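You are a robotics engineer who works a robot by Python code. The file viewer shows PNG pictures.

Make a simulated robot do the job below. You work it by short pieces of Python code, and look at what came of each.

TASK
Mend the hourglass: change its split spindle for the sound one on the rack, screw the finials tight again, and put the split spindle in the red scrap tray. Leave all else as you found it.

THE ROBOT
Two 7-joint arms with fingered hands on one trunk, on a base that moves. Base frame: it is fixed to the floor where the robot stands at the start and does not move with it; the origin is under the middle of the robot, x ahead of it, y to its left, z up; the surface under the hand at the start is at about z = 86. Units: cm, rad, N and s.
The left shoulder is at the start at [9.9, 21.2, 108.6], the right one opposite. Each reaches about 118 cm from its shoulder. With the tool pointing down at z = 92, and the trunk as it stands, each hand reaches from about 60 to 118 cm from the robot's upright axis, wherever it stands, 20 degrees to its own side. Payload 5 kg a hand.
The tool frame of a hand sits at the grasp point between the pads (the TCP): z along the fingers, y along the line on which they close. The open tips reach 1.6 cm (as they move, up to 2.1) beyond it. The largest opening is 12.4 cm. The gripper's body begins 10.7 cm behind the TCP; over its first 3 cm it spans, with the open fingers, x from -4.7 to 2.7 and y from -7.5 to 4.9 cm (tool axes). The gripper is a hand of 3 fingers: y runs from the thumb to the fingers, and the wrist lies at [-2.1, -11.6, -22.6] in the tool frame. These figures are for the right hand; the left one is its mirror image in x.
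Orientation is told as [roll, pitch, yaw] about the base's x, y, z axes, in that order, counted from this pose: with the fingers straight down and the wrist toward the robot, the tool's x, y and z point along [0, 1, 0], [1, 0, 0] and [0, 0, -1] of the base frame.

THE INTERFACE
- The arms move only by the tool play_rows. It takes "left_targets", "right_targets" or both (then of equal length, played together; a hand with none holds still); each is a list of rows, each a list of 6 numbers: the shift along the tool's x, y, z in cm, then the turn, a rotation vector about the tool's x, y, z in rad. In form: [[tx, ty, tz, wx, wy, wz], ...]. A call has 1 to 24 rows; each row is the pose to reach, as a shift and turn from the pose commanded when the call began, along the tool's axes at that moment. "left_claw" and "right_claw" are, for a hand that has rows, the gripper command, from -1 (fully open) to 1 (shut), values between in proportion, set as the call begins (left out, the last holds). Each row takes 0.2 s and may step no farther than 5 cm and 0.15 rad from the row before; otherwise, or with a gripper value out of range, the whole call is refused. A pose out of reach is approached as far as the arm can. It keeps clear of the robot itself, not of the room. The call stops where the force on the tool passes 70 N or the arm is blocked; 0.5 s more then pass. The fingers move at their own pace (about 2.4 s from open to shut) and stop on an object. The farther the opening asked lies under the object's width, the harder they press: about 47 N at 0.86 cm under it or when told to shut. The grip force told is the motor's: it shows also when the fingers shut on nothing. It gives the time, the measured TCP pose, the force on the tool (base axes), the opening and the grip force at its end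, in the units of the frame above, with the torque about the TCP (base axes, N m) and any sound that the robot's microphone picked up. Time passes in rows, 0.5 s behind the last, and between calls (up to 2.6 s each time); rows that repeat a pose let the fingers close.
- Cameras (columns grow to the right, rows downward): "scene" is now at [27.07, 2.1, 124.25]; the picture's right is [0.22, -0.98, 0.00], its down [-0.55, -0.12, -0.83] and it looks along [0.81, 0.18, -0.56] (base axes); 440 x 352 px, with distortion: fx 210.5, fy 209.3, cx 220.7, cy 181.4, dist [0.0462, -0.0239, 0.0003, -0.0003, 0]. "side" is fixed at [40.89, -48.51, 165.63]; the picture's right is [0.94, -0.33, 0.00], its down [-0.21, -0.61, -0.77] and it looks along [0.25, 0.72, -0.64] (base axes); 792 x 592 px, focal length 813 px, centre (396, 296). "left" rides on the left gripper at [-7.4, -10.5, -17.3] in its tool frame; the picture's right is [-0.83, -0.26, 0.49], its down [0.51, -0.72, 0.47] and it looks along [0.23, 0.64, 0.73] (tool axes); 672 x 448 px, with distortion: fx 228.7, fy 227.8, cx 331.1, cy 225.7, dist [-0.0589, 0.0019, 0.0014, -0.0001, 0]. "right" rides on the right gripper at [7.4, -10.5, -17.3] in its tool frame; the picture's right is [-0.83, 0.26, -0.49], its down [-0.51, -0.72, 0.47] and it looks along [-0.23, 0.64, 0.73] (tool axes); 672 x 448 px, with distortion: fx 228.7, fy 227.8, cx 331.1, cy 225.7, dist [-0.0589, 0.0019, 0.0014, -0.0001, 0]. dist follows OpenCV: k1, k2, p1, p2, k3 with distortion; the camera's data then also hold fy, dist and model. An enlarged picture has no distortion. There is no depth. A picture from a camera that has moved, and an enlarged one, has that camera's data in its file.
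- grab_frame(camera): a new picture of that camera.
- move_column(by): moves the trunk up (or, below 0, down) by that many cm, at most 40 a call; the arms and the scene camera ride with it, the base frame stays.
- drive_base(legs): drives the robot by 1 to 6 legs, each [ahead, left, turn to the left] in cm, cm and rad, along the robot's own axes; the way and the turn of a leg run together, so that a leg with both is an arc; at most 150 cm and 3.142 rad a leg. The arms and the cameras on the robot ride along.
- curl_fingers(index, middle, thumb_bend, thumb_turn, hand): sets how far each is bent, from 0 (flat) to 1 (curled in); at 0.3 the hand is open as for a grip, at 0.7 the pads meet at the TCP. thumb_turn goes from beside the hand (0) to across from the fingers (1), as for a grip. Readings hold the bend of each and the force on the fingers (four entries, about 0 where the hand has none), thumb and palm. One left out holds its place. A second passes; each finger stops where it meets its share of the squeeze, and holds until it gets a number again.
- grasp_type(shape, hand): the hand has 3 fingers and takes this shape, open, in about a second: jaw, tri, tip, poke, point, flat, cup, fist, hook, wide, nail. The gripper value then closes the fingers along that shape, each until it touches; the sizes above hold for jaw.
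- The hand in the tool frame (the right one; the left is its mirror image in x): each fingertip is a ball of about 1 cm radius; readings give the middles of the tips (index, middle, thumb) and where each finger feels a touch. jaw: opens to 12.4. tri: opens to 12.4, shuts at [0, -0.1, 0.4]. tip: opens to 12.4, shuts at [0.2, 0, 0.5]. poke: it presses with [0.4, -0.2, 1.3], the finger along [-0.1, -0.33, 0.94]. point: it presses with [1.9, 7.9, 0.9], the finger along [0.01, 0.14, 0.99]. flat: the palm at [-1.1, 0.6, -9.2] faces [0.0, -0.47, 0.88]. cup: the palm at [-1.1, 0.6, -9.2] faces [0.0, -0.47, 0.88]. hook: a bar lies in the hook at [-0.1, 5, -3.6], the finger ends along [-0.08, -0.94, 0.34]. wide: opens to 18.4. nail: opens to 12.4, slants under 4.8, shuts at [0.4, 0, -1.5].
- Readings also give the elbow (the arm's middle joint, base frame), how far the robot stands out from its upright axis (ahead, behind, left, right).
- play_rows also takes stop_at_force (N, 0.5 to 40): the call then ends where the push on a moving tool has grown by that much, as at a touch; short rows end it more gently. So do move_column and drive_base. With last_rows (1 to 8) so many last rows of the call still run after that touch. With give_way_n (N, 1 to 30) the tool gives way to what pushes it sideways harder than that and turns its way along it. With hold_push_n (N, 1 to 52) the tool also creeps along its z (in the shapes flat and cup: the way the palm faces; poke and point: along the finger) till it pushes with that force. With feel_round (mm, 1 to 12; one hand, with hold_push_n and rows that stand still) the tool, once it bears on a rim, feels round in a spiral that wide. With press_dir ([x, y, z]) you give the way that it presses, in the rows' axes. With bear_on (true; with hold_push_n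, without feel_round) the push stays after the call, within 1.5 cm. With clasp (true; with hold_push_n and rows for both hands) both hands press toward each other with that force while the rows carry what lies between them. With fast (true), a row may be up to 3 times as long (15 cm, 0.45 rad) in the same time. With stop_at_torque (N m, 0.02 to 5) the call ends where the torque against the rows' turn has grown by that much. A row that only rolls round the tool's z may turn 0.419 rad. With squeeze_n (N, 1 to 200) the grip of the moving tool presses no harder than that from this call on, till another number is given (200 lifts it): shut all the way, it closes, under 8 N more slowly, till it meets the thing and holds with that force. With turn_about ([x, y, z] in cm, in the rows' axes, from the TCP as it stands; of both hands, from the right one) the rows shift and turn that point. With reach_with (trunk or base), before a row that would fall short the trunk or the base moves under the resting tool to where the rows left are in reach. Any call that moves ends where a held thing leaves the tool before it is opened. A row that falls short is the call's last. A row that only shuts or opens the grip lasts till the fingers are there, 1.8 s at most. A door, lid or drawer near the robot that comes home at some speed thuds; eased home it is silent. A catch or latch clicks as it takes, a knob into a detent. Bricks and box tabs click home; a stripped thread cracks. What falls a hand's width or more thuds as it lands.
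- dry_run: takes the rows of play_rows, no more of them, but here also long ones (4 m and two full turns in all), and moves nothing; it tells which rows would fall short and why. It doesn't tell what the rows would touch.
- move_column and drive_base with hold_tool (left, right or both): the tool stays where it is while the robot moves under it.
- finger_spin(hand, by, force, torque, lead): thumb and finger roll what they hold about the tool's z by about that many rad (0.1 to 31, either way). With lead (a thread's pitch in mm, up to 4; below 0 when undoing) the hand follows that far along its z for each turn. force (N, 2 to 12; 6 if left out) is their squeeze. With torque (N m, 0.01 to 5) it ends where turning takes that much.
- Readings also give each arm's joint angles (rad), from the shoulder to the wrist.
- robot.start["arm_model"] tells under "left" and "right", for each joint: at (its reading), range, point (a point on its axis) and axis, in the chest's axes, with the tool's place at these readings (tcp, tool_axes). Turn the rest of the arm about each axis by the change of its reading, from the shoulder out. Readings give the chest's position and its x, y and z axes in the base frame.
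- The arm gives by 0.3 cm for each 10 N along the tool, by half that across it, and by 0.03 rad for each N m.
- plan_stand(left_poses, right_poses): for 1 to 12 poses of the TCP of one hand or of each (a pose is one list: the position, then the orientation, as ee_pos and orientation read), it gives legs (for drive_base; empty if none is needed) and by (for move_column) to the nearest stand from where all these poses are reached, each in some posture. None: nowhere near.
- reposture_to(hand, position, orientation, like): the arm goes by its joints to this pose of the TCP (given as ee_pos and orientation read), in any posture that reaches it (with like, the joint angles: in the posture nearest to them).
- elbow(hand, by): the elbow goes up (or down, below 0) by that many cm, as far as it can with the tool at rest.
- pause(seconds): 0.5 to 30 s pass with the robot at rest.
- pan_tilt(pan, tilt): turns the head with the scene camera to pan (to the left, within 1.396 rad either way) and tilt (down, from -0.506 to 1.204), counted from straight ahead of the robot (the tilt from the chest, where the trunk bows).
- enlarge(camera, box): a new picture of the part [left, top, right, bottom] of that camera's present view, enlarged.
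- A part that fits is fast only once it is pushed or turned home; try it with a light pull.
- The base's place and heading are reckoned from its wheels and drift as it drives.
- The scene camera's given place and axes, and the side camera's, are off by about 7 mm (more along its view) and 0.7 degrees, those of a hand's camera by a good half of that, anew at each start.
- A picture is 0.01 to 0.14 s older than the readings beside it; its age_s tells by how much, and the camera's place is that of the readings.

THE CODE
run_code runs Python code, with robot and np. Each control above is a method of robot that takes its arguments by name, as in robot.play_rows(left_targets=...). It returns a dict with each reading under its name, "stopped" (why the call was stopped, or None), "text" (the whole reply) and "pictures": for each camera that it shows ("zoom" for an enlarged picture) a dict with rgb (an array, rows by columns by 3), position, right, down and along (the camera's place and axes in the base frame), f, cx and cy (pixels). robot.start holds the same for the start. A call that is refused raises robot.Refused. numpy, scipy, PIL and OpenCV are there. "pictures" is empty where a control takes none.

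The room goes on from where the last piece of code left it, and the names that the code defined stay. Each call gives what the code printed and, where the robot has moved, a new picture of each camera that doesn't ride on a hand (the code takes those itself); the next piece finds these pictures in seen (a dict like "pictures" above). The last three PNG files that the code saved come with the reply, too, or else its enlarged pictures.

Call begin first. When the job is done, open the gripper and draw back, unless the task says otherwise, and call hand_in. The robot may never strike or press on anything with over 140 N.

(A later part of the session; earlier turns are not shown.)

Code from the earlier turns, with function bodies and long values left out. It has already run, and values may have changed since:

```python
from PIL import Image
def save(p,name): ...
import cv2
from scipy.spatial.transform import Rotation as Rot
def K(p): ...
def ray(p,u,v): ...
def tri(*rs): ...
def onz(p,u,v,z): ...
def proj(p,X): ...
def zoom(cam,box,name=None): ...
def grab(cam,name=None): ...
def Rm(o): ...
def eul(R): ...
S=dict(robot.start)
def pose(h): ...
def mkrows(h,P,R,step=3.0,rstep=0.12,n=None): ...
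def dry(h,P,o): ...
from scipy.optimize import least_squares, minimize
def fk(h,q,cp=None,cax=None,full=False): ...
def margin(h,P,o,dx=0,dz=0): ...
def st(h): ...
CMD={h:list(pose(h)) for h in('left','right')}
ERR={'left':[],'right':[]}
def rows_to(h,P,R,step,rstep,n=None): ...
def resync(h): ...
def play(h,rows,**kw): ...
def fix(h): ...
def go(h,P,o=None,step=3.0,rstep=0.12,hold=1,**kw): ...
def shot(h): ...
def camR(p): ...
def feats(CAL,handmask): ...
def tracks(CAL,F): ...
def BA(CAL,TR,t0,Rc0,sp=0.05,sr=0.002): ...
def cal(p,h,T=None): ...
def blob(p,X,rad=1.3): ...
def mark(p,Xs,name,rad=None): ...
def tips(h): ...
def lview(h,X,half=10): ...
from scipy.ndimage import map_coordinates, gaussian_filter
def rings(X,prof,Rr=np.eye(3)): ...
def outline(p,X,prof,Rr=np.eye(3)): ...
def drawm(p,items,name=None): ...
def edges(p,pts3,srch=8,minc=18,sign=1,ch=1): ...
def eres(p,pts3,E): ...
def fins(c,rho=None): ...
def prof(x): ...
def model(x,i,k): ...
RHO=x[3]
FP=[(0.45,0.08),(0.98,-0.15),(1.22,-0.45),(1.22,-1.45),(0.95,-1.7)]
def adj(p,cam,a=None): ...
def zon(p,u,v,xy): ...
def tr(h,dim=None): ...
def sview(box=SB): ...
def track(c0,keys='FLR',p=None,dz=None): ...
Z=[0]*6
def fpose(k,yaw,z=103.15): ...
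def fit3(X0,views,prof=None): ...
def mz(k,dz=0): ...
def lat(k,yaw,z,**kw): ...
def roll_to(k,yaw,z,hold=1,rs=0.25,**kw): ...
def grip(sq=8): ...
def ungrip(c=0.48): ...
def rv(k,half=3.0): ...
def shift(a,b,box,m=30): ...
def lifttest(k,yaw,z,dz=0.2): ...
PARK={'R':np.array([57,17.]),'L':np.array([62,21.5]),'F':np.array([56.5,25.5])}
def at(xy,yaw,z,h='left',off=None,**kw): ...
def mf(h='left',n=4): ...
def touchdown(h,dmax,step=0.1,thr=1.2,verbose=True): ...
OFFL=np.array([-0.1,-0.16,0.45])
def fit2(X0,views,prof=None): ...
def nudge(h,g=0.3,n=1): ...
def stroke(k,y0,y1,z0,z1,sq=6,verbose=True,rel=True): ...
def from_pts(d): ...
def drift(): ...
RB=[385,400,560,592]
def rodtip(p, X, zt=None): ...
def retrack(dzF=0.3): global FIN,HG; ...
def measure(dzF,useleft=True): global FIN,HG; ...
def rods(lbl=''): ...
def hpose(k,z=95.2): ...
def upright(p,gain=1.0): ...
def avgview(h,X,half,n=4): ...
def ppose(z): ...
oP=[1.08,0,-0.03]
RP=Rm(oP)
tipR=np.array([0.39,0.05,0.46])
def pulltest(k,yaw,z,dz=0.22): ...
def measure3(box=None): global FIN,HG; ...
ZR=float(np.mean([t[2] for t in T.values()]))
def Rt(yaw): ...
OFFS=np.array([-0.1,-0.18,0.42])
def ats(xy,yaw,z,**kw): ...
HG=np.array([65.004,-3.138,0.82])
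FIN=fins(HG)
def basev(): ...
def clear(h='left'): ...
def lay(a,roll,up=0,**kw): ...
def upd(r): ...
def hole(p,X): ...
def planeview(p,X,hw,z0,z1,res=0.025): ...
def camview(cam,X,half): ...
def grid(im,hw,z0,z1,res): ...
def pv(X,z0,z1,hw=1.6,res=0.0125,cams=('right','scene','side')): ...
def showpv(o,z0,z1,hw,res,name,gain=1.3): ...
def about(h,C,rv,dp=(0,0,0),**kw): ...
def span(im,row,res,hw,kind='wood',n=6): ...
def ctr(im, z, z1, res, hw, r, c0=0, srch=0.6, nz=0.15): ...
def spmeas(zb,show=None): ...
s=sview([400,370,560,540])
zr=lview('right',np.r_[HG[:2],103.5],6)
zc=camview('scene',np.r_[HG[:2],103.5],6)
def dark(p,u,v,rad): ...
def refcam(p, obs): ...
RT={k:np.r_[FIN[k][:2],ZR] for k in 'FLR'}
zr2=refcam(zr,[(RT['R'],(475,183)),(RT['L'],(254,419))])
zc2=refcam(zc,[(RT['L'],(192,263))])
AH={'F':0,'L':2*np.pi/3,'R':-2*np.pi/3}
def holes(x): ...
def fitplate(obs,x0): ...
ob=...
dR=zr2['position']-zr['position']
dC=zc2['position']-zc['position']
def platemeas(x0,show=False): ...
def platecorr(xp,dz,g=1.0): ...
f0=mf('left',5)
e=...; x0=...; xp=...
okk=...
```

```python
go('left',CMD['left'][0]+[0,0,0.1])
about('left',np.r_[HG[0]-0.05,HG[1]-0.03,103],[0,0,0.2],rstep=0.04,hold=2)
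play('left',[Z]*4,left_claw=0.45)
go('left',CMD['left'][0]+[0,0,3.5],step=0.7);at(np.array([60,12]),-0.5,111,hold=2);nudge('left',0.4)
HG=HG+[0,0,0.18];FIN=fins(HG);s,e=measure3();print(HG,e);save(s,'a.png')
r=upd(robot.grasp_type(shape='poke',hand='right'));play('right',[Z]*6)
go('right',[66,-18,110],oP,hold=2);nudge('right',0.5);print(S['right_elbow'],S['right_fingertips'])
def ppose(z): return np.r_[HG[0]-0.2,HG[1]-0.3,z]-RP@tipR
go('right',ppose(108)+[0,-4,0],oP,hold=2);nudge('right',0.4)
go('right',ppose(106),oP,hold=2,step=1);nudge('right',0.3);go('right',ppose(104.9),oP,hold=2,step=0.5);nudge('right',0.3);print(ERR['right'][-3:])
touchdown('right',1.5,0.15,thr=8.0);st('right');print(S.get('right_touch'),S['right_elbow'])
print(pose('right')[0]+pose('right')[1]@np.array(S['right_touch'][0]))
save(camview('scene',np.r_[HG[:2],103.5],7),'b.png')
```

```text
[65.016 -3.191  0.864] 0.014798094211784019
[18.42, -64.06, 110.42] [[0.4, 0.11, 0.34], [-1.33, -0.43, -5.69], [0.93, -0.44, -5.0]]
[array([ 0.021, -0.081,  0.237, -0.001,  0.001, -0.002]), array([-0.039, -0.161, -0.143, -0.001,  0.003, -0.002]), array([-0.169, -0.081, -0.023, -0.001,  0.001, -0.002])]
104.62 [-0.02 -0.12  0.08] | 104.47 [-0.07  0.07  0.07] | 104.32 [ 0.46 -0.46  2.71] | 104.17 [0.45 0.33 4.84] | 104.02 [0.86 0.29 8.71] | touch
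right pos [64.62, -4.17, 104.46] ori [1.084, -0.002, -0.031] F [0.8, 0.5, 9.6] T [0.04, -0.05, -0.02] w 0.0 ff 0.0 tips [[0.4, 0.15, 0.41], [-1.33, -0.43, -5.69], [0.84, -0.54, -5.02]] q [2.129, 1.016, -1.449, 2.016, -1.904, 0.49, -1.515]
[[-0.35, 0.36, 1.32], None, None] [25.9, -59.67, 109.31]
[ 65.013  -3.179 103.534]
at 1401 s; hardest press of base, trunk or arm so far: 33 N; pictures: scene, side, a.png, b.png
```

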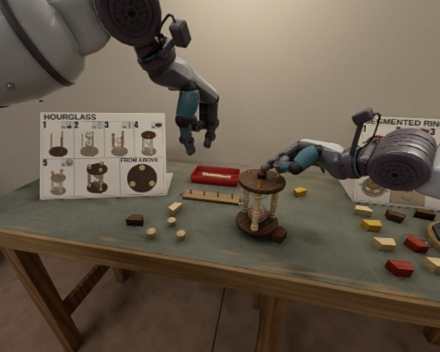

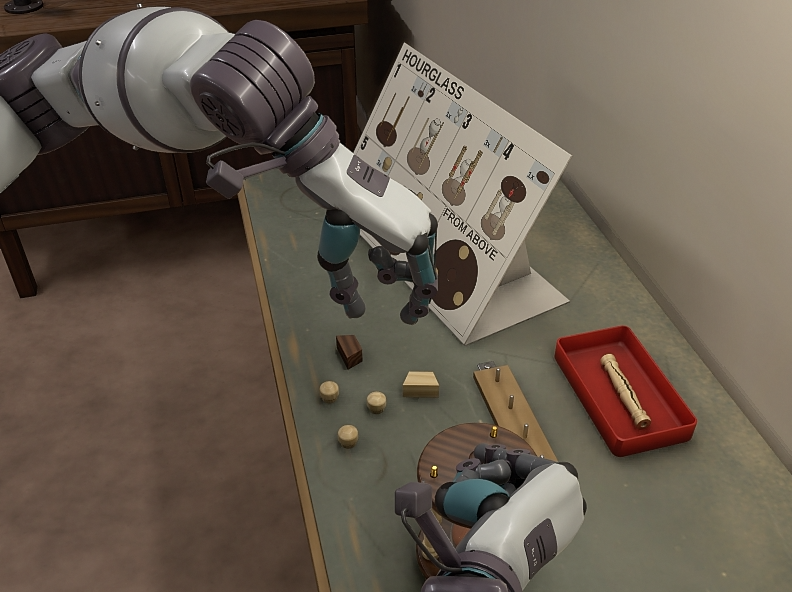

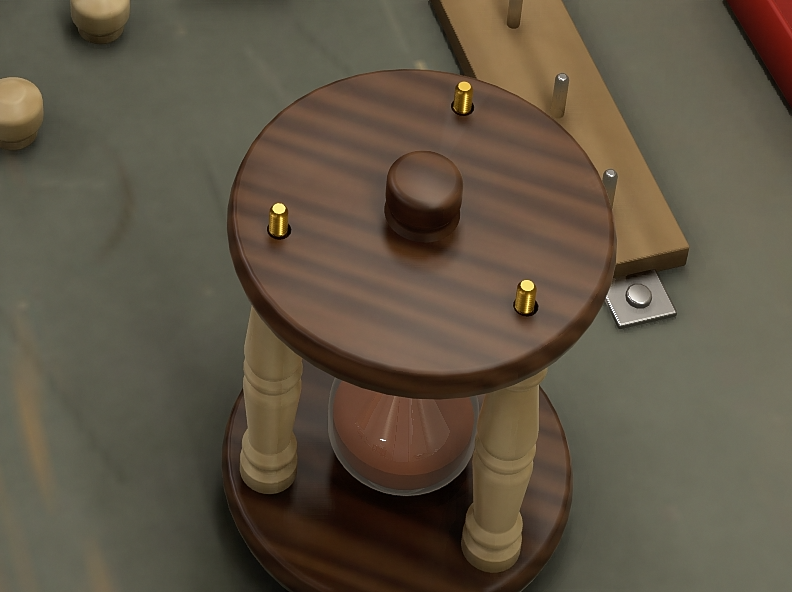

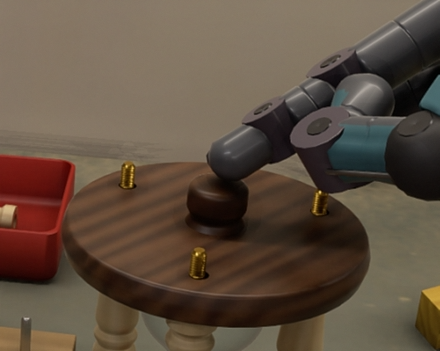

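```python
def pickfin(k,yaw=-0.55,z0=88.25):
    X=np.r_[PARK[k],z0]
    ats(X,yaw,100,hold=2,left_claw=0.42);nudge('left',0.4)
    ats(X,yaw+0.6,92,hold=2,step=1.5);nudge('left',0.3);a=lview('left',X-[0,0,0.8],3.5)
    ats(X,yaw-0.6,92,hold=2);nudge('left',0.3);b=lview('left',X-[0,0,0.8],3.5)
    ats(X,yaw,91,hold=2);nudge('left',0.3);c=lview('left',X-[0,0,0.8],3.5)
    X1=fit3(fit2(X,[c]),[a,b,c]);X2=fit2(np.r_[X1[:2],z0],[c]);print(X1,X2,fit2(np.r_[X1[:2],z0],[a,b,c]))
    Image.fromarray(np.hstack([drawm(p,[(X1,FP)])[:,150:520] for p in (a,b,c)])).save('a.png')
    return X1,X2
X1,X2=pickfin('F')
```

```text
[56.425 25.308 88.392] [56.52  25.304 88.25 ] [56.514 25.321 88.25 ]
at 1410 s; hardest press of base, trunk or arm so far: 33 N; pictures: scene, side, a.png
```

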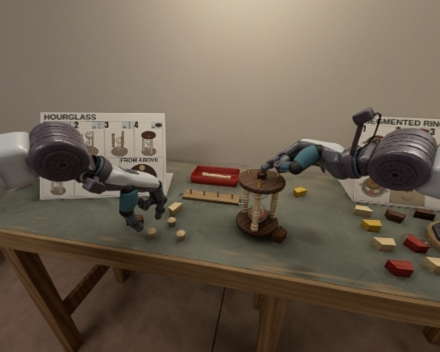

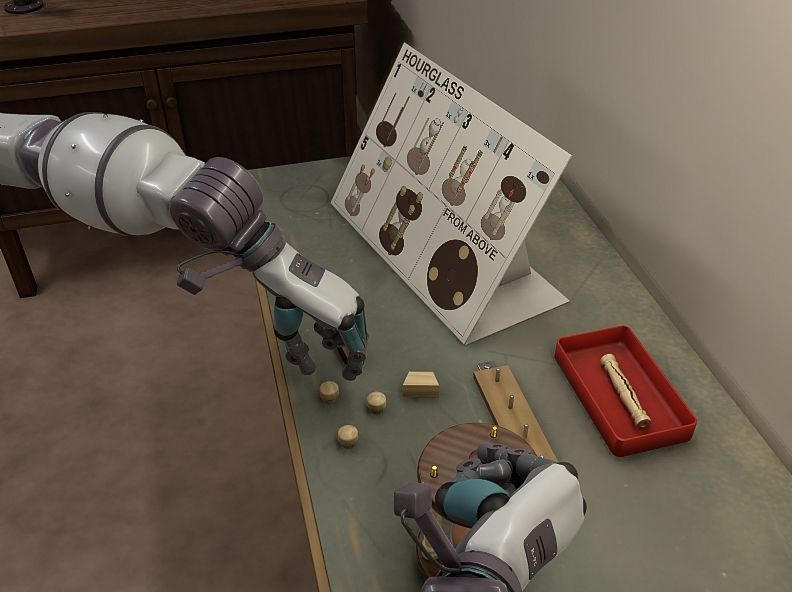

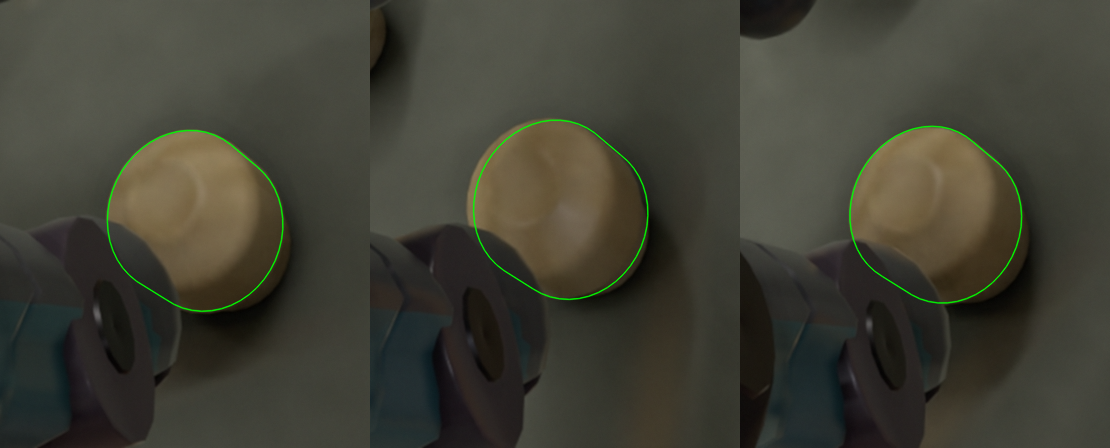

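```python
def grabfin(X,zt,yaw=-0.55):
    ats(X,yaw,zt,step=0.7,hold=2);print(ERR['left'][-1][:3]);r=grip(8);print(r.get('left_touch'),r['left_fingertips'],r['left_wrist_force'])
    ats(X,yaw,zt+1,step=0.25);ats(X,yaw,108,step=2)
grabfin(X2,87.5)
k='F';yw=-0.3
ats(FIN[k]+[-3,6,0],yw,108,step=2);ats(FIN[k],yw,107,step=1.5,hold=2);nudge('left',0.4);ats(FIN[k],yw,105.1,step=0.6,hold=2);nudge('left',0.3);print(S['left_touch'])
o1=pv(FIN[k],101,107,hw=2);showpv(o1,101,107,2,0.0125,'a.png');print([x[1] for x in o1])
save(lview('left',np.r_[FIN[k][:2],104.5],3.5),'b.png')
```

```text
[ 0.163  0.124 -0.118]
[[-0.18, 1.24, 0.39], None, [-0.16, -1.15, 0.32]] [[-0.19, 2.03, 0.52], [1.35, -0.3, -6.97], [0.02, -1.94, 0.28]] [-0.3, 0.8, -0.1]
[[-0.2, 1.27, 0.44], None, [-0.14, -1.23, 0.44]]
[array([ 0.738, -0.674,  0.   ]), array([-0.026, -1.   ,  0.   ]), array([ 0.874, -0.485,  0.   ])]
at 1424 s; hardest press of base, trunk or arm so far: 33 N; pictures: scene, side, a.png, b.png
```

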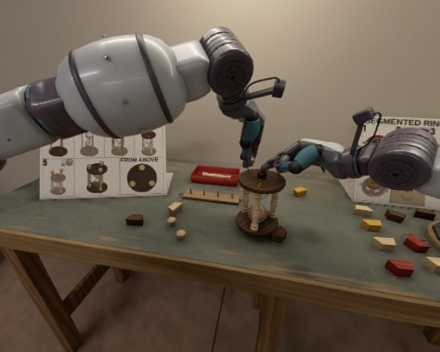

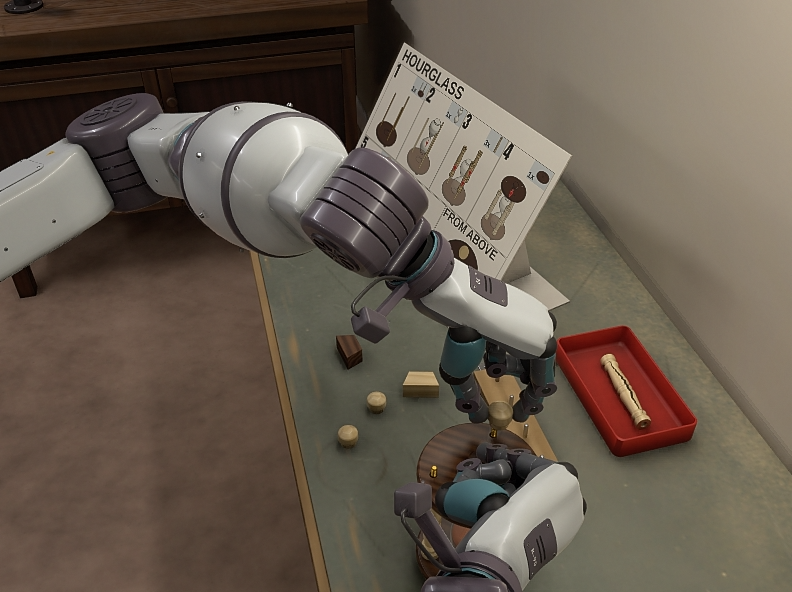

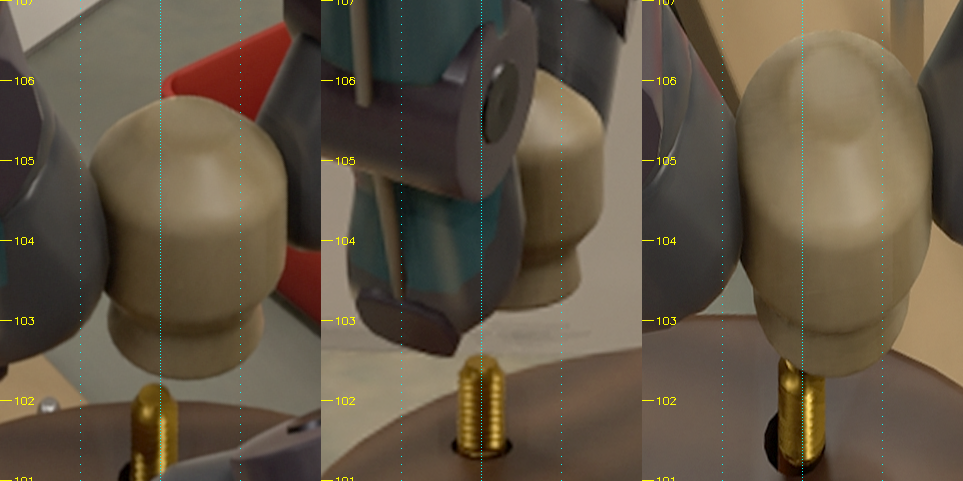

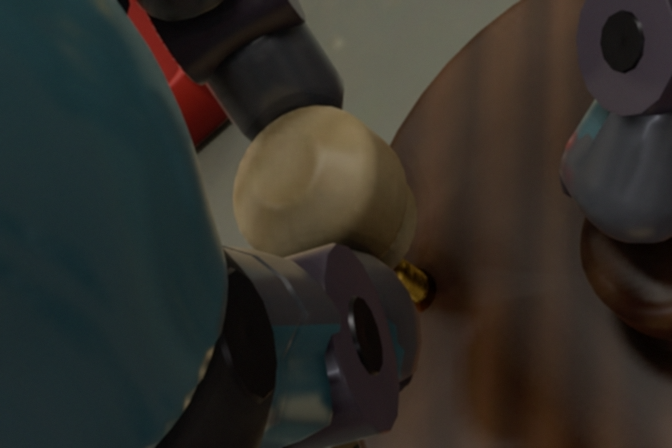

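```python
go('left',CMD['left'][0]+[-0.27,0.28,-0.65],step=0.2,hold=3)
o1=pv(FIN[k],101,106,hw=2);showpv(o1,101,106,2,0.0125,'a.png');print(S['left_touch'])
```

```text
[[-0.23, 1.33, 0.43], None, [-0.07, -1.23, 0.4]]
at 1426 s; hardest press of base, trunk or arm so far: 33 N; pictures: scene, side, a.png
```

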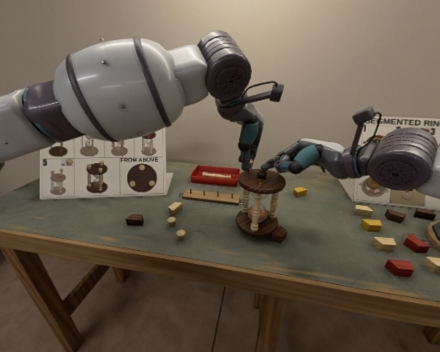

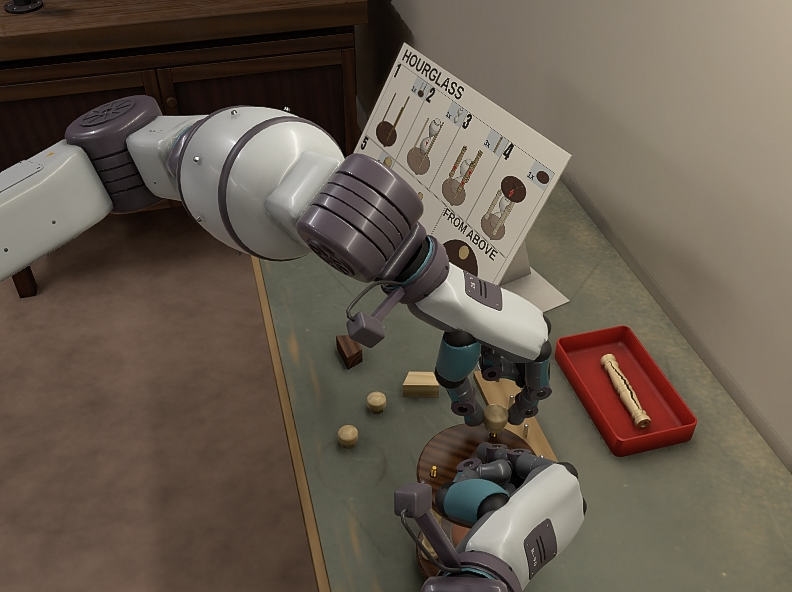

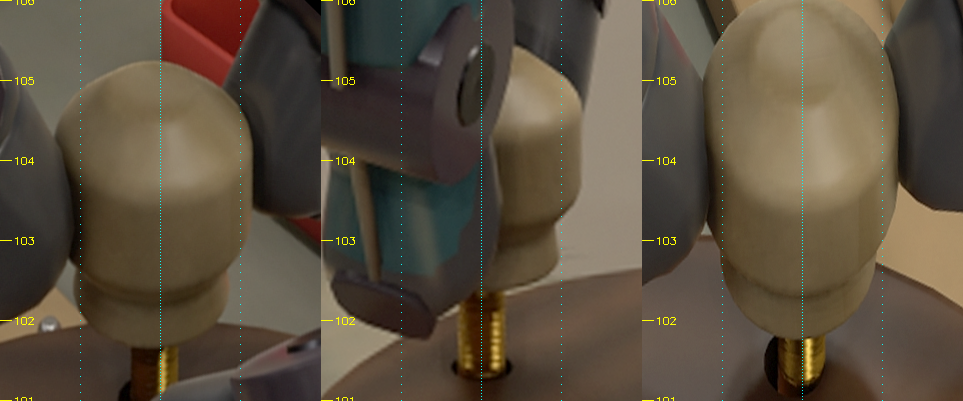

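```python
go('left',CMD['left'][0]+[0.04,0,0])
CX=CMD['left'][0]+CMD['left'][1]@np.array([-0.15,0.04,0.42]);print(CX,FIN[k])
def turn(a,dz=0,hold=1,rs=0.12,**kw):
    # turn about the vertical through CX
    P,R=CMD['left'];n=max(1,int(np.ceil(abs(a)/rs)));rows=[]
    for i in range(1,n+1):
        Q=Rot.from_rotvec([0,0,a*i/n]).as_matrix();Pn=CX+Q@(P-CX)+[0,0,dz*i/n]
        rows.append(np.r_[R.T@(Pn-P),Rot.from_matrix(R.T@Q@R).as_rotvec()])
    return play('left',rows+[rows[-1]]*hold,**kw)
touchdown('left',1.3,0.1,thr=1.5);print(CMD['left'][0][2]-0.42)
r=turn(0.3,hold=3);print(r['left_mean force'],r['left_ft_torque'])
r=turn(-0.5,-0.03,hold=3);print(r['left_mean force'],r['left_ft_torque'])
r=turn(-0.5,-0.03,hold=3);print(r['left_mean force'],r['left_ft_torque'],r['left_touch'])
o1=pv(FIN[k],101,106,hw=2);showpv(o1,101,106,2,0.0125,'a.png')
r=turn(0,0.35,hold=5);print('pull',r['left_mean force'])
o1=pv(FIN[k],101,106,hw=2);showpv(o1,101,106,2,0.0125,'b.png')
r=turn(0,-0.25,hold=3);print(r['left_mean force'])
```

```text
[ 67.964   0.512 104.453] [ 68.021   0.33  103.932]
104.77 [ 0.12 -0.25 -0.12] | 104.67 [-0.04  0.22  0.11] | 104.57 [ 0.04 -0.15  0.16] | 104.47 [-0.03  0.12  0.1 ] | 104.37 [-0.12  0.08  1.4 ] | 104.27 [-0.97  0.14  0.4 ] | 104.17 [-0.82 -0.37  0.26] | 104.07 [-2.79  0.41 -0.66] | 103.97 [-1.65  0.29  0.05] | 103.87 [-0.71 -0.62  2.22] | touch
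103.44992995188427
[-1.59, 3.0, 1.86] [0.0, 0.07, -0.09]
[1.3, 2.39, 2.35] [0.0, -0.01, 0.01]
[3.07, 1.09, 1.58] [0.0, -0.01, 0.05] [[-0.32, 1.31, 0.48], None, [-0.14, -1.08, 0.45]]
pull [3.01, 0.99, -2.45]
[3.48, 1.35, 0.52]
at 1447 s; hardest press of base, trunk or arm so far: 33 N; pictures: scene, side, a.png, b.png
```

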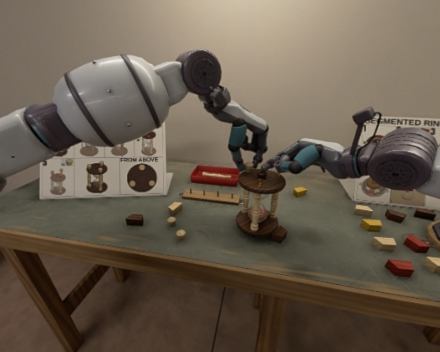

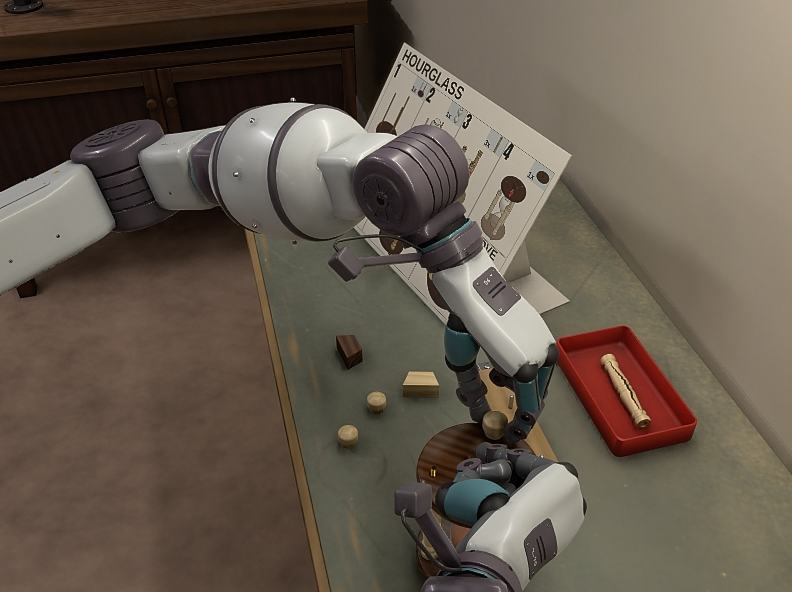

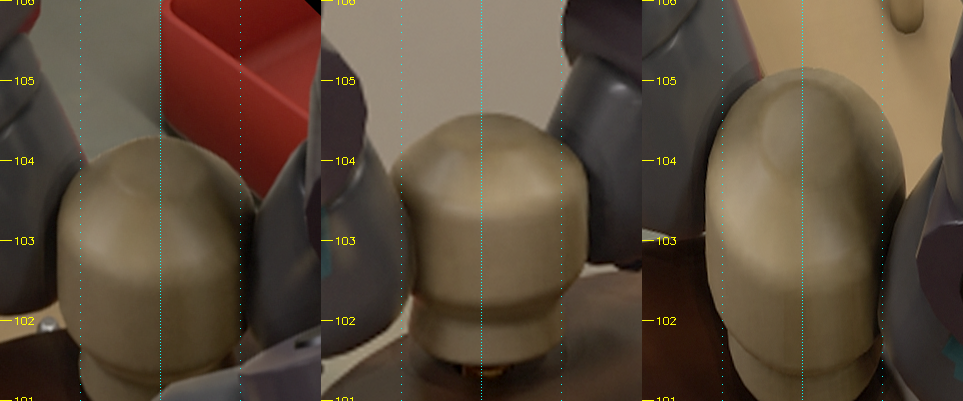

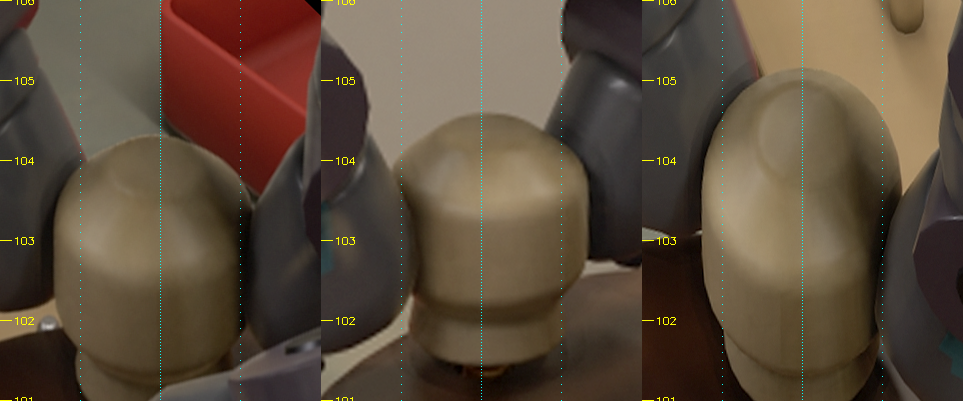

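```python
play('left',[Z]*3,left_claw=0.48)
def tpose(xy,yaw,z): R=Rt(yaw);return np.r_[xy[:2],z]-R@OFFS,R
def wind(xy,yaw,z,hold=1,rs=0.14,**kw):
    P,R=tpose(xy,yaw,z);return play('left',(lambda rows:rows+[rows[-1]]*hold)(rows_to('left',P,R,1.0,rs)),**kw)
def centre(xy,zt,yaws):
    vs=[]
    for y in yaws:
        wind(xy,y,zt+2.0,hold=2);nudge('left',0.25);vs.append(lview('left',np.r_[xy[:2],zt-0.8],3.5))
    X=fit2(np.r_[xy[:2],zt],vs);print('centre',X,[fit2(X,[v])[:2] for v in vs]);return X,vs
wind(CX,-1.0,104.6);wind(CX,-1.0,106.4)
X,vs=centre(CX,104.5,(-1.0,-0.5,0.0));s=sview([440,385,560,475]);print(fit2(X-[0,0,0.1],[s]))
RX=X[:2].copy()
zf=103.62;wind(RX,0.0,zf)
def cw(xy,y0,y1,z,sq=8,lim=0.12,lead=0.02):
    wind(xy,y0,z);nudge('left',0.15);grip(sq);t0=np.array(S['left_ft_torque'])
    r=wind(xy,y1,z-lead*abs(y1-y0),hold=2,stop_at_torque=lim)
    print(round(z,2),'F',r.get('left_mean force'),'T',r['left_ft_torque'],'yaw',r['left_orientation'][2],'tx',[t[0] for t in r['left_touch'] if t],'RF',r['right_wrist_force'])
    return r
for i in range(10):
    r=cw(RX,0.0,-1.0,zf);zf-=0.02
    if r['stopped']: break
    ungrip();nudge('left',0.15)
o1=pv(FIN[k],100.5,105.5,hw=2);showpv(o1,100.5,105.5,2,0.0125,'a.png')
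```

```text
centre [ 67.848   0.389 104.5  ] [array([67.866,  0.323]), array([67.854,  0.383]), array([67.834,  0.418])]
[ 68.      0.237 104.4  ]
103.62 F [1.16, 0.26, -0.05] T [-0.04, -0.05, -0.02] yaw -1.001 tx [-0.17, -0.04] RF [0.7, -0.5, 10.9]
103.6 F [-0.18, 0.24, -0.11] T [-0.04, 0.02, 0.01] yaw -1.003 tx [-0.26, -0.08] RF [0.1, 0.5, 11.0]
Traceback (most recent call last):
  File "code105", line 21, in <module>
    r=cw(RX,0.0,-1.0,zf);zf-=0.02
  File "code105", line 18, in cw
    print(round(z,2),'F',r.get('left_mean force'),'T',r['left_ft_torque'],'yaw',r['left_orientation'][2],'tx',[t[0] for t in r['left_touch'] if t],'RF',r['right_wrist_force'])
                                                                                                                             ~^^^^^^^^^^^^^^
KeyError: 'left_touch'
at 1479 s; hardest press of base, trunk or arm so far: 33 N; pictures: scene, side, 1657_zoom.png, 1660_zoom.png, 1661_zoom.png
```

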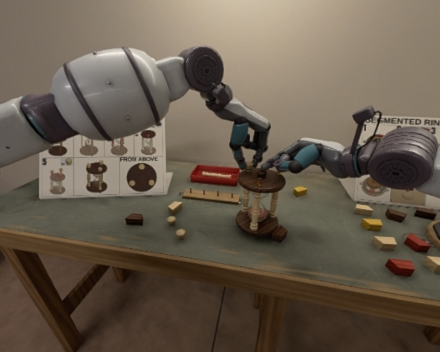

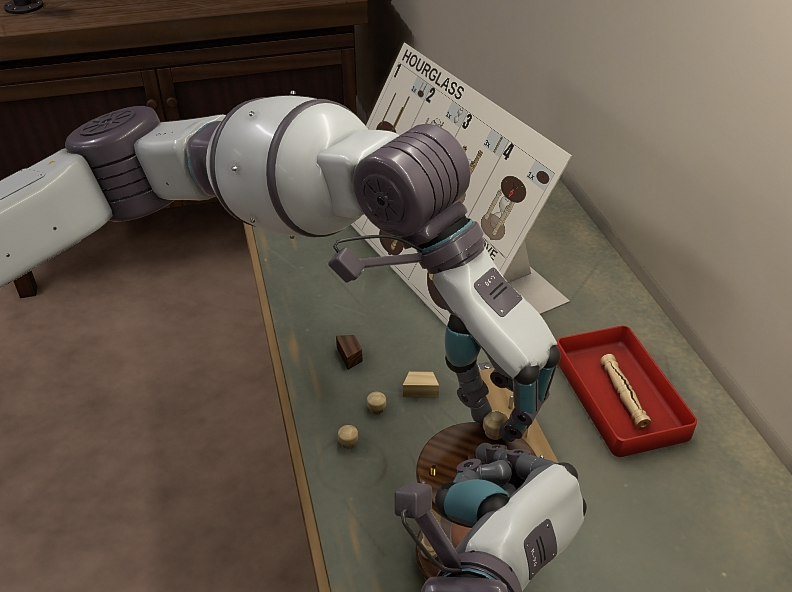

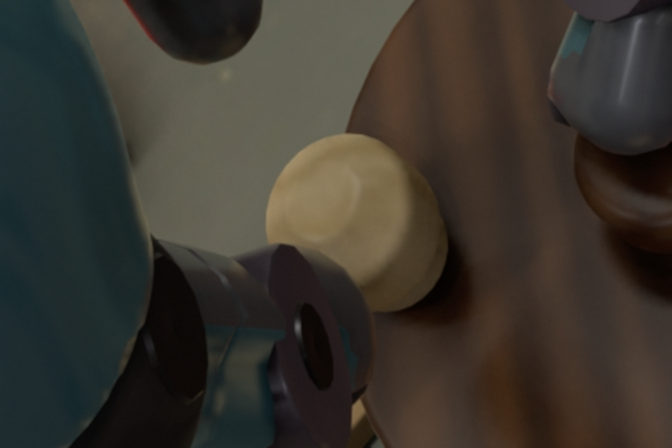

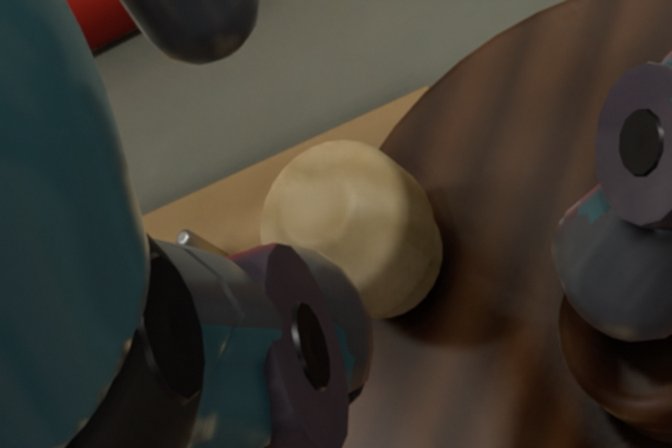

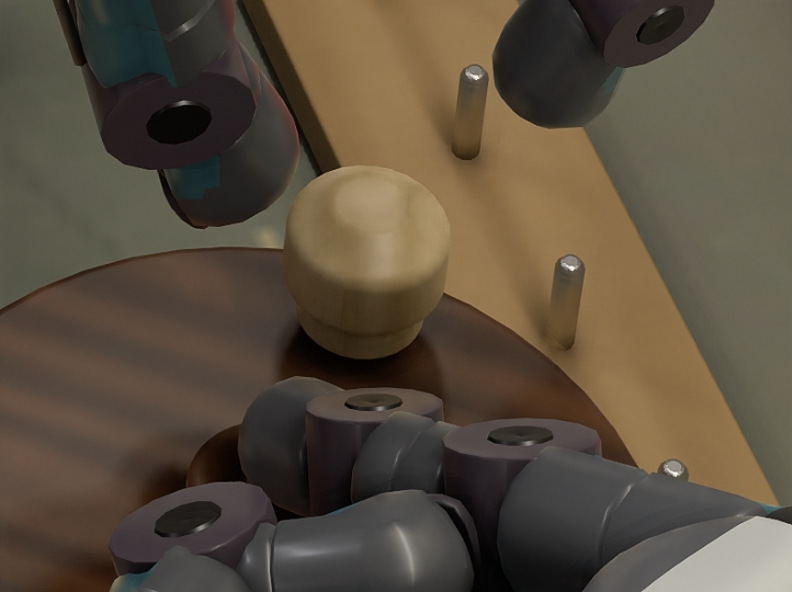

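```python
print(S['text']);o1=pv(FIN[k],100.5,105.5,hw=2);showpv(o1,100.5,105.5,2,0.0125,'a.png')
```

```text
clock: 1479.0
left_ee_pos: [68.0, 0.24, 104.04]
left_orientation: [0.001, -0.048, -1.001]
left_wrist_force: [-1.7, 2.5, 25.9]
left_mean force: [-0.4, -0.64, 1.77]
left_ft_torque: [-0.61, -0.26, 0.13]
left_gripper_width: 1.66
left_finger_force: 8.2
left_shape: tip
left_bend: [0.66, 1.0, 0.63, 1.0]
left_finger forces: [0.0, 0.1, 0.1, 0.0, 0.1, 0.0]
left_fingertips: [[-0.29, 1.5, 0.54], [1.28, -0.27, -7.12], [0.1, -1.92, 0.21]]
left_joint angles: [2.246, 0.623, -1.321, 1.632, 1.625, -1.159, 0.021]
left_elbow: [38.07, 46.33, 113.62]
right_ee_pos: [64.73, -4.16, 104.29]
right_orientation: [1.084, -0.004, -0.032]
right_wrist_force: [0.7, -4.7, 20.5]
right_mean force: [0.62, -0.11, 9.36]
right_ft_torque: [1.88, -0.52, -0.06]
right_gripper_width: 0.0
right_finger_force: 0.0
right_shape: poke
right_bend: [0.7, 0.93, 1.0, 1.0]
right_finger forces: [0.1, 0.0, 0.0, 0.0, 0.0, 0.0]
right_fingertips: [[0.35, 0.32, 0.53], [-1.33, -0.43, -5.69], [0.9, -0.42, -4.96]]
right_joint angles: [2.133, 1.016, -1.443, 2.016, -1.901, 0.496, -1.517]
right_elbow: [25.6, -60.02, 109.16]
left joints allow a turn about the tool's z of: [2.618, -3.316]
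trunk travel left (down, up): [-29.5, 26.9]
robot x, y, heading: [-12.0, 0.09, 0.003]
stands out: [85.3, 29.5, 55.1, 68.2]
chest position: [-4.33, 0.02, 111.46]
chest axes: [[0.8163, 0.0027, -0.5776], [-0.0033, 1.0, 0.0001], [0.5776, 0.0018, 0.8163]]
head pan, tilt: [0.119, 0.497]
hardest press of base, trunk or arm so far: 33 N
at 1479 s; hardest press of base, trunk or arm so far: 33 N; pictures: a.png
```

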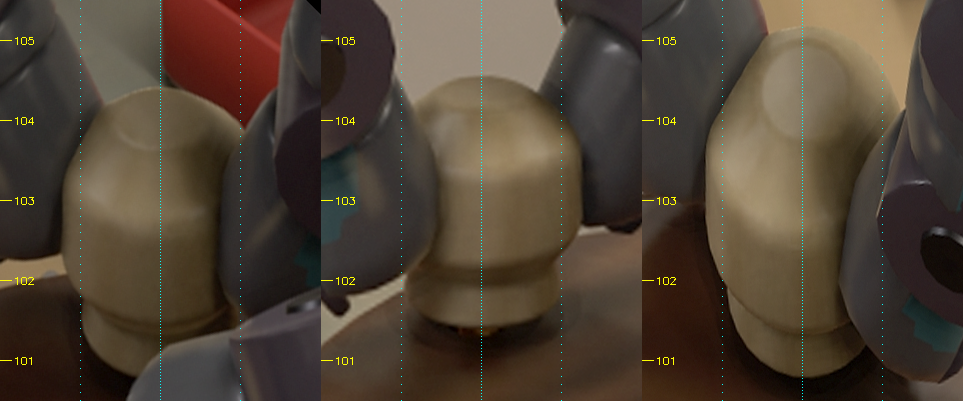

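```python
def cw(xy,y0,y1,z,sq=8,lim=0.12,lead=0.02):
    wind(xy,y0,z);nudge('left',0.15);grip(sq)
    r=wind(xy,y1,z-lead*abs(y1-y0),hold=2,stop_at_torque=lim)
    print(round(z,2),'F',r.get('left_mean force'),'Tz',r['left_ft_torque'][2],'yaw',r['left_orientation'][2],'tx',[t[0] for t in (r.get('left_touch') or []) if t],'RF',r.get('right_mean force'))
    return r
mf('left',4);print(S['left_wrist_force'],S['left_touch']);ungrip();zf-=0.02
for i in range(12):
    r=cw(RX,0.0,-1.0,zf);zf-=0.02
    if r['stopped']: break
    ungrip();nudge('left',0.15)
o1=pv(FIN[k],100.5,105.5,hw=2);showpv(o1,100.5,105.5,2,0.0125,'a.png');print(S['right_elbow'],S['right_touch'])
```

```text
[-1.0, -0.2, 1.8] [[-0.22, 1.1, 0.5], None, [0.04, -1.37, 0.27]]
103.56 F [-0.22, 0.36, 2.52] Tz 0.02 yaw -1.003 tx [-0.21, -0.03] RF [1.62, -0.78, 8.45]
103.54 F [-2.21, 0.41, 2.35] Tz 0.07 yaw -1.002 tx [-0.05, -0.08] RF [1.61, -0.38, 9.39]
103.52 F [-3.7, -0.21, 2.18] Tz 0.04 yaw -1.004 tx [-0.1, -0.04] RF [2.69, 0.0, 8.51]
103.5 F [-4.02, -0.07, 2.2] Tz -0.02 yaw -1.003 tx [0.12, 0.06] RF [1.61, 0.18, 8.84]
103.48 F [-4.49, 0.65, 0.38] Tz 0.02 yaw -0.999 tx [0.21, 0.16] RF [1.93, -0.55, 9.26]
103.46 F [-3.78, 1.15, -0.18] Tz -0.02 yaw -1.006 tx [0.2, 0.29] RF [2.33, -0.24, 8.63]
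103.44 F [-3.62, 0.43, 0.0] Tz 0.0 yaw -1.0 tx [0.16, 0.21] RF [1.47, -0.33, 9.25]
STOPPED stopped in row 10 (left hand): the held thing left the tool; the commanded pose is now the measured one
103.42 F [-1.05, -0.16, 0.0] Tz -0.02 yaw -1.002 tx [0.51] RF [-0.5, 0.22, 0.03]
[25.49, -59.69, 111.21] [[0.32, 0.49, 1.41], None, None]
at 1555 s; hardest press of base, trunk or arm so far: 33 N; pictures: scene, side, a.png
```

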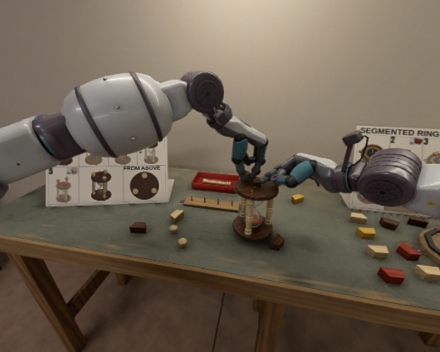

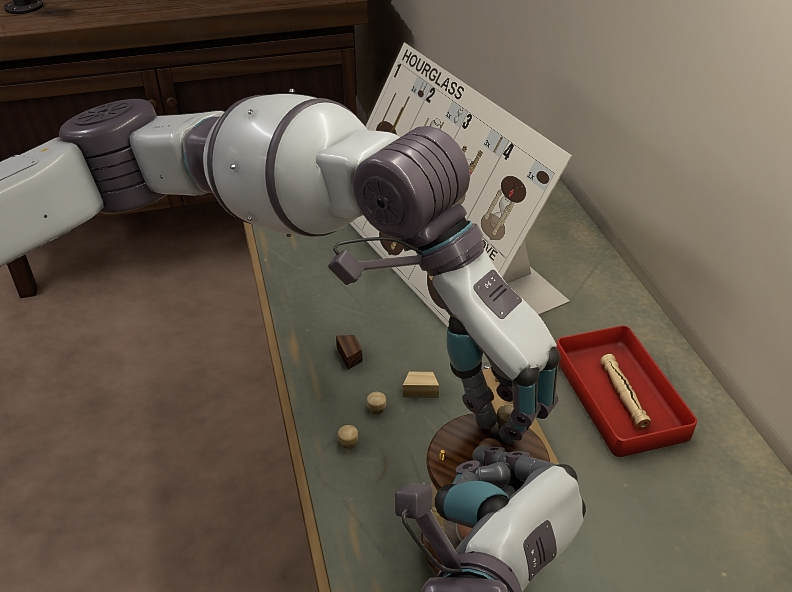

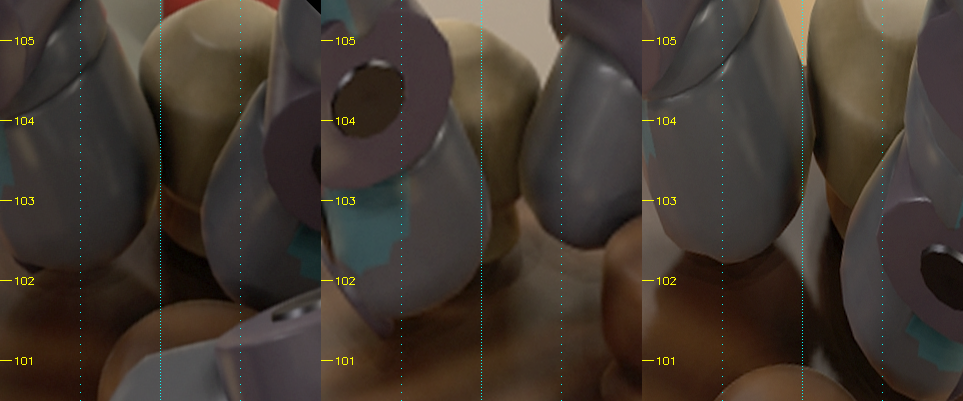

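```python
st('left');st('right');print(S['left_touch'],S['right_touch'],S['chest position'])
o=pv(np.array([66.3,-1.9]),84,108,hw=9,res=0.04,cams=('scene',));showpv(o,84,108,9,0.04,'a.png')
save(sview([400,380,580,592]),'b.png');save(lview('left',np.array([66.5,-1,102]),8),'c.png')
```

```text
left pos [68.12, 0.23, 103.8] ori [0.002, -0.048, -1.002] F [-0.3, -0.8, -0.2] T [0.0, -0.06, -0.02] w 0.54 ff 3.1 tips [[-0.32, 1.37, 0.4], [1.38, -0.36, -5.68], [0.08, -1.22, 0.48]] q [2.152, 0.625, -1.316, 1.641, 1.576, -1.131, 0.012]
right pos [64.71, -4.17, 103.96] ori [1.08, 0.001, -0.032] F [-0.7, -1.0, -0.6] T [0.02, -0.03, 0.0] w 0.0 ff 0.1 tips [[0.49, 0.03, 0.32], [-1.33, -0.43, -5.69], [0.76, -0.54, -4.97]] q [2.037, 1.007, -1.45, 2.0, -1.958, 0.459, -1.515]
[[0.51, 0.98, 0.49], None, None] [[0.32, 0.49, 1.41], None, None] [-4.96, -0.09, 115.07]
at 1555 s; hardest press of base, trunk or arm so far: 33 N; pictures: a.png, b.png, c.png
```

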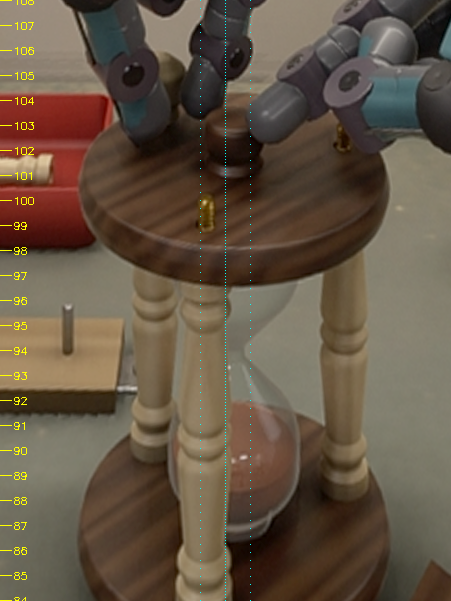

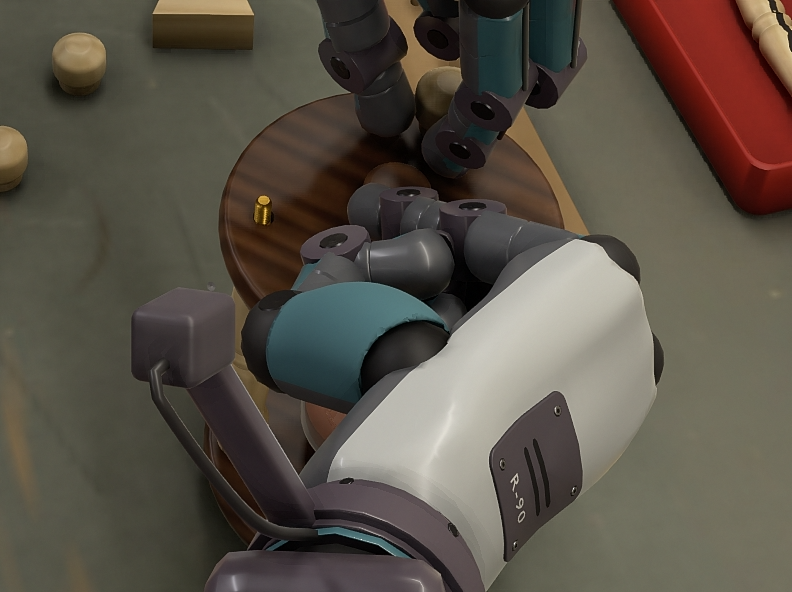

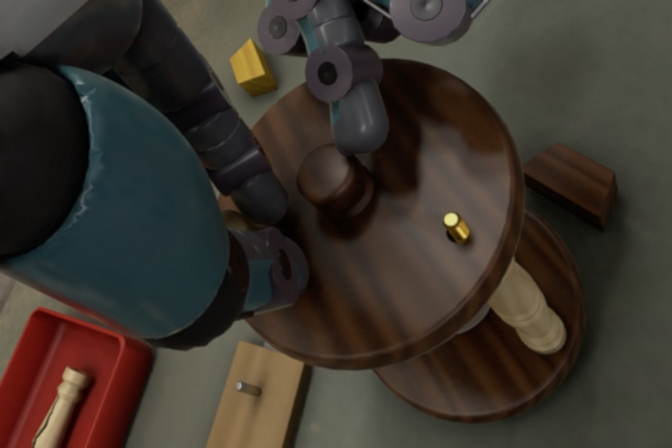

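```python
resync('left');resync('right')
play('left',[Z]*3,left_claw=0.6)
go('right',CMD['right'][0]+[0,-0.5,1.5],step=0.3);go('right',CMD['right'][0]+[0,-2,3],step=1)
go('left',CMD['left'][0]+[0,0,4],step=0.5)
r=upd(robot.move_column(by=-5,hold_tool='both'));print(S['chest position'])
go('right',CMD['right'][0]+[2,-12,2],hold=2);nudge('right',0.6)
go('left',CMD['left'][0]+[-3,5,3],Rt(-0.5),hold=2,left_claw=0.45);nudge('left',0.6)
s=sview(RB);save(s,'a.png');print(S['right_elbow'])
```

```text
[-4.02, -0.01, 110.42]
[19.18, -63.93, 109.06]
at 1567 s; hardest press of base, trunk or arm so far: 33 N; pictures: scene, side, a.png
```

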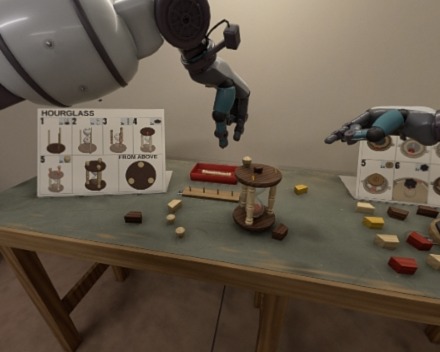

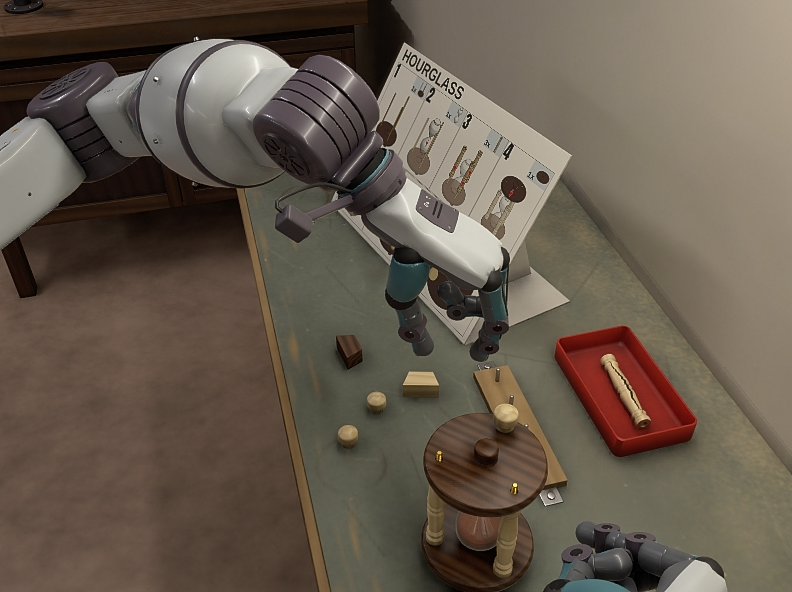

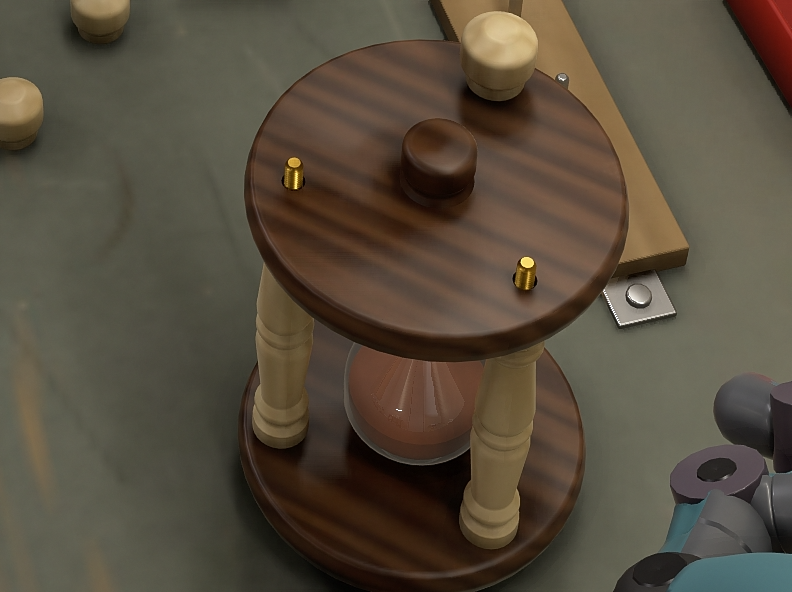

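```python
import inspect
HG,e=from_pts({'L':onz(s,294,162,ZR),'R':onz(s,527,262,ZR)}); FIN=fins(HG); print(HG,e)
s,Ff,e=measure(0.3); print(HG,FIN,Ff,e)
```

```text
[66.026 -2.158  0.728] [-0.005  0.006  0.005 -0.006]
[65.979 -2.229  0.727] {'F': array([ 69.437,   0.848, 103.932]), 'L': array([ 61.585,  -0.773, 103.932]), 'R': array([ 66.915,  -6.762, 103.932])} [ 69.426   0.841 104.232] 0.017601243675727574
at 1567 s; hardest press of base, trunk or arm so far: 33 N; pictures: 1746_zoom.png
```

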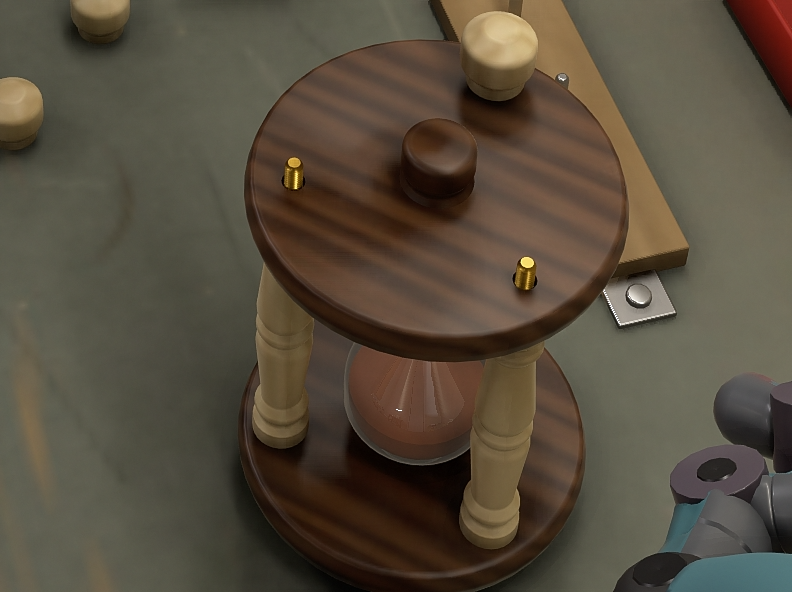

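```python
a=grab('side');b=grab('scene')
Image.fromarray(a['rgb']).save('a.png');Image.fromarray(b['rgb']).resize((880,704)).save('b.png')
Image.fromarray(robot.start['pictures']['side']['rgb']).save('c.png')
print(S['left_ee_pos'],S['right_ee_pos'],S.get('left_elbow'),S.get('right_elbow'))
print(OFFS,OFFL)
```

```text
[64.85, 5.35, 110.91] [66.78, -18.5, 110.58] [35.21, 49.78, 118.14] [19.18, -63.93, 109.06]
[-0.1  -0.18  0.42] [-0.1  -0.16  0.45]
at 1567 s; hardest press of base, trunk or arm so far: 33 N; pictures: a.png, b.png, c.png
```

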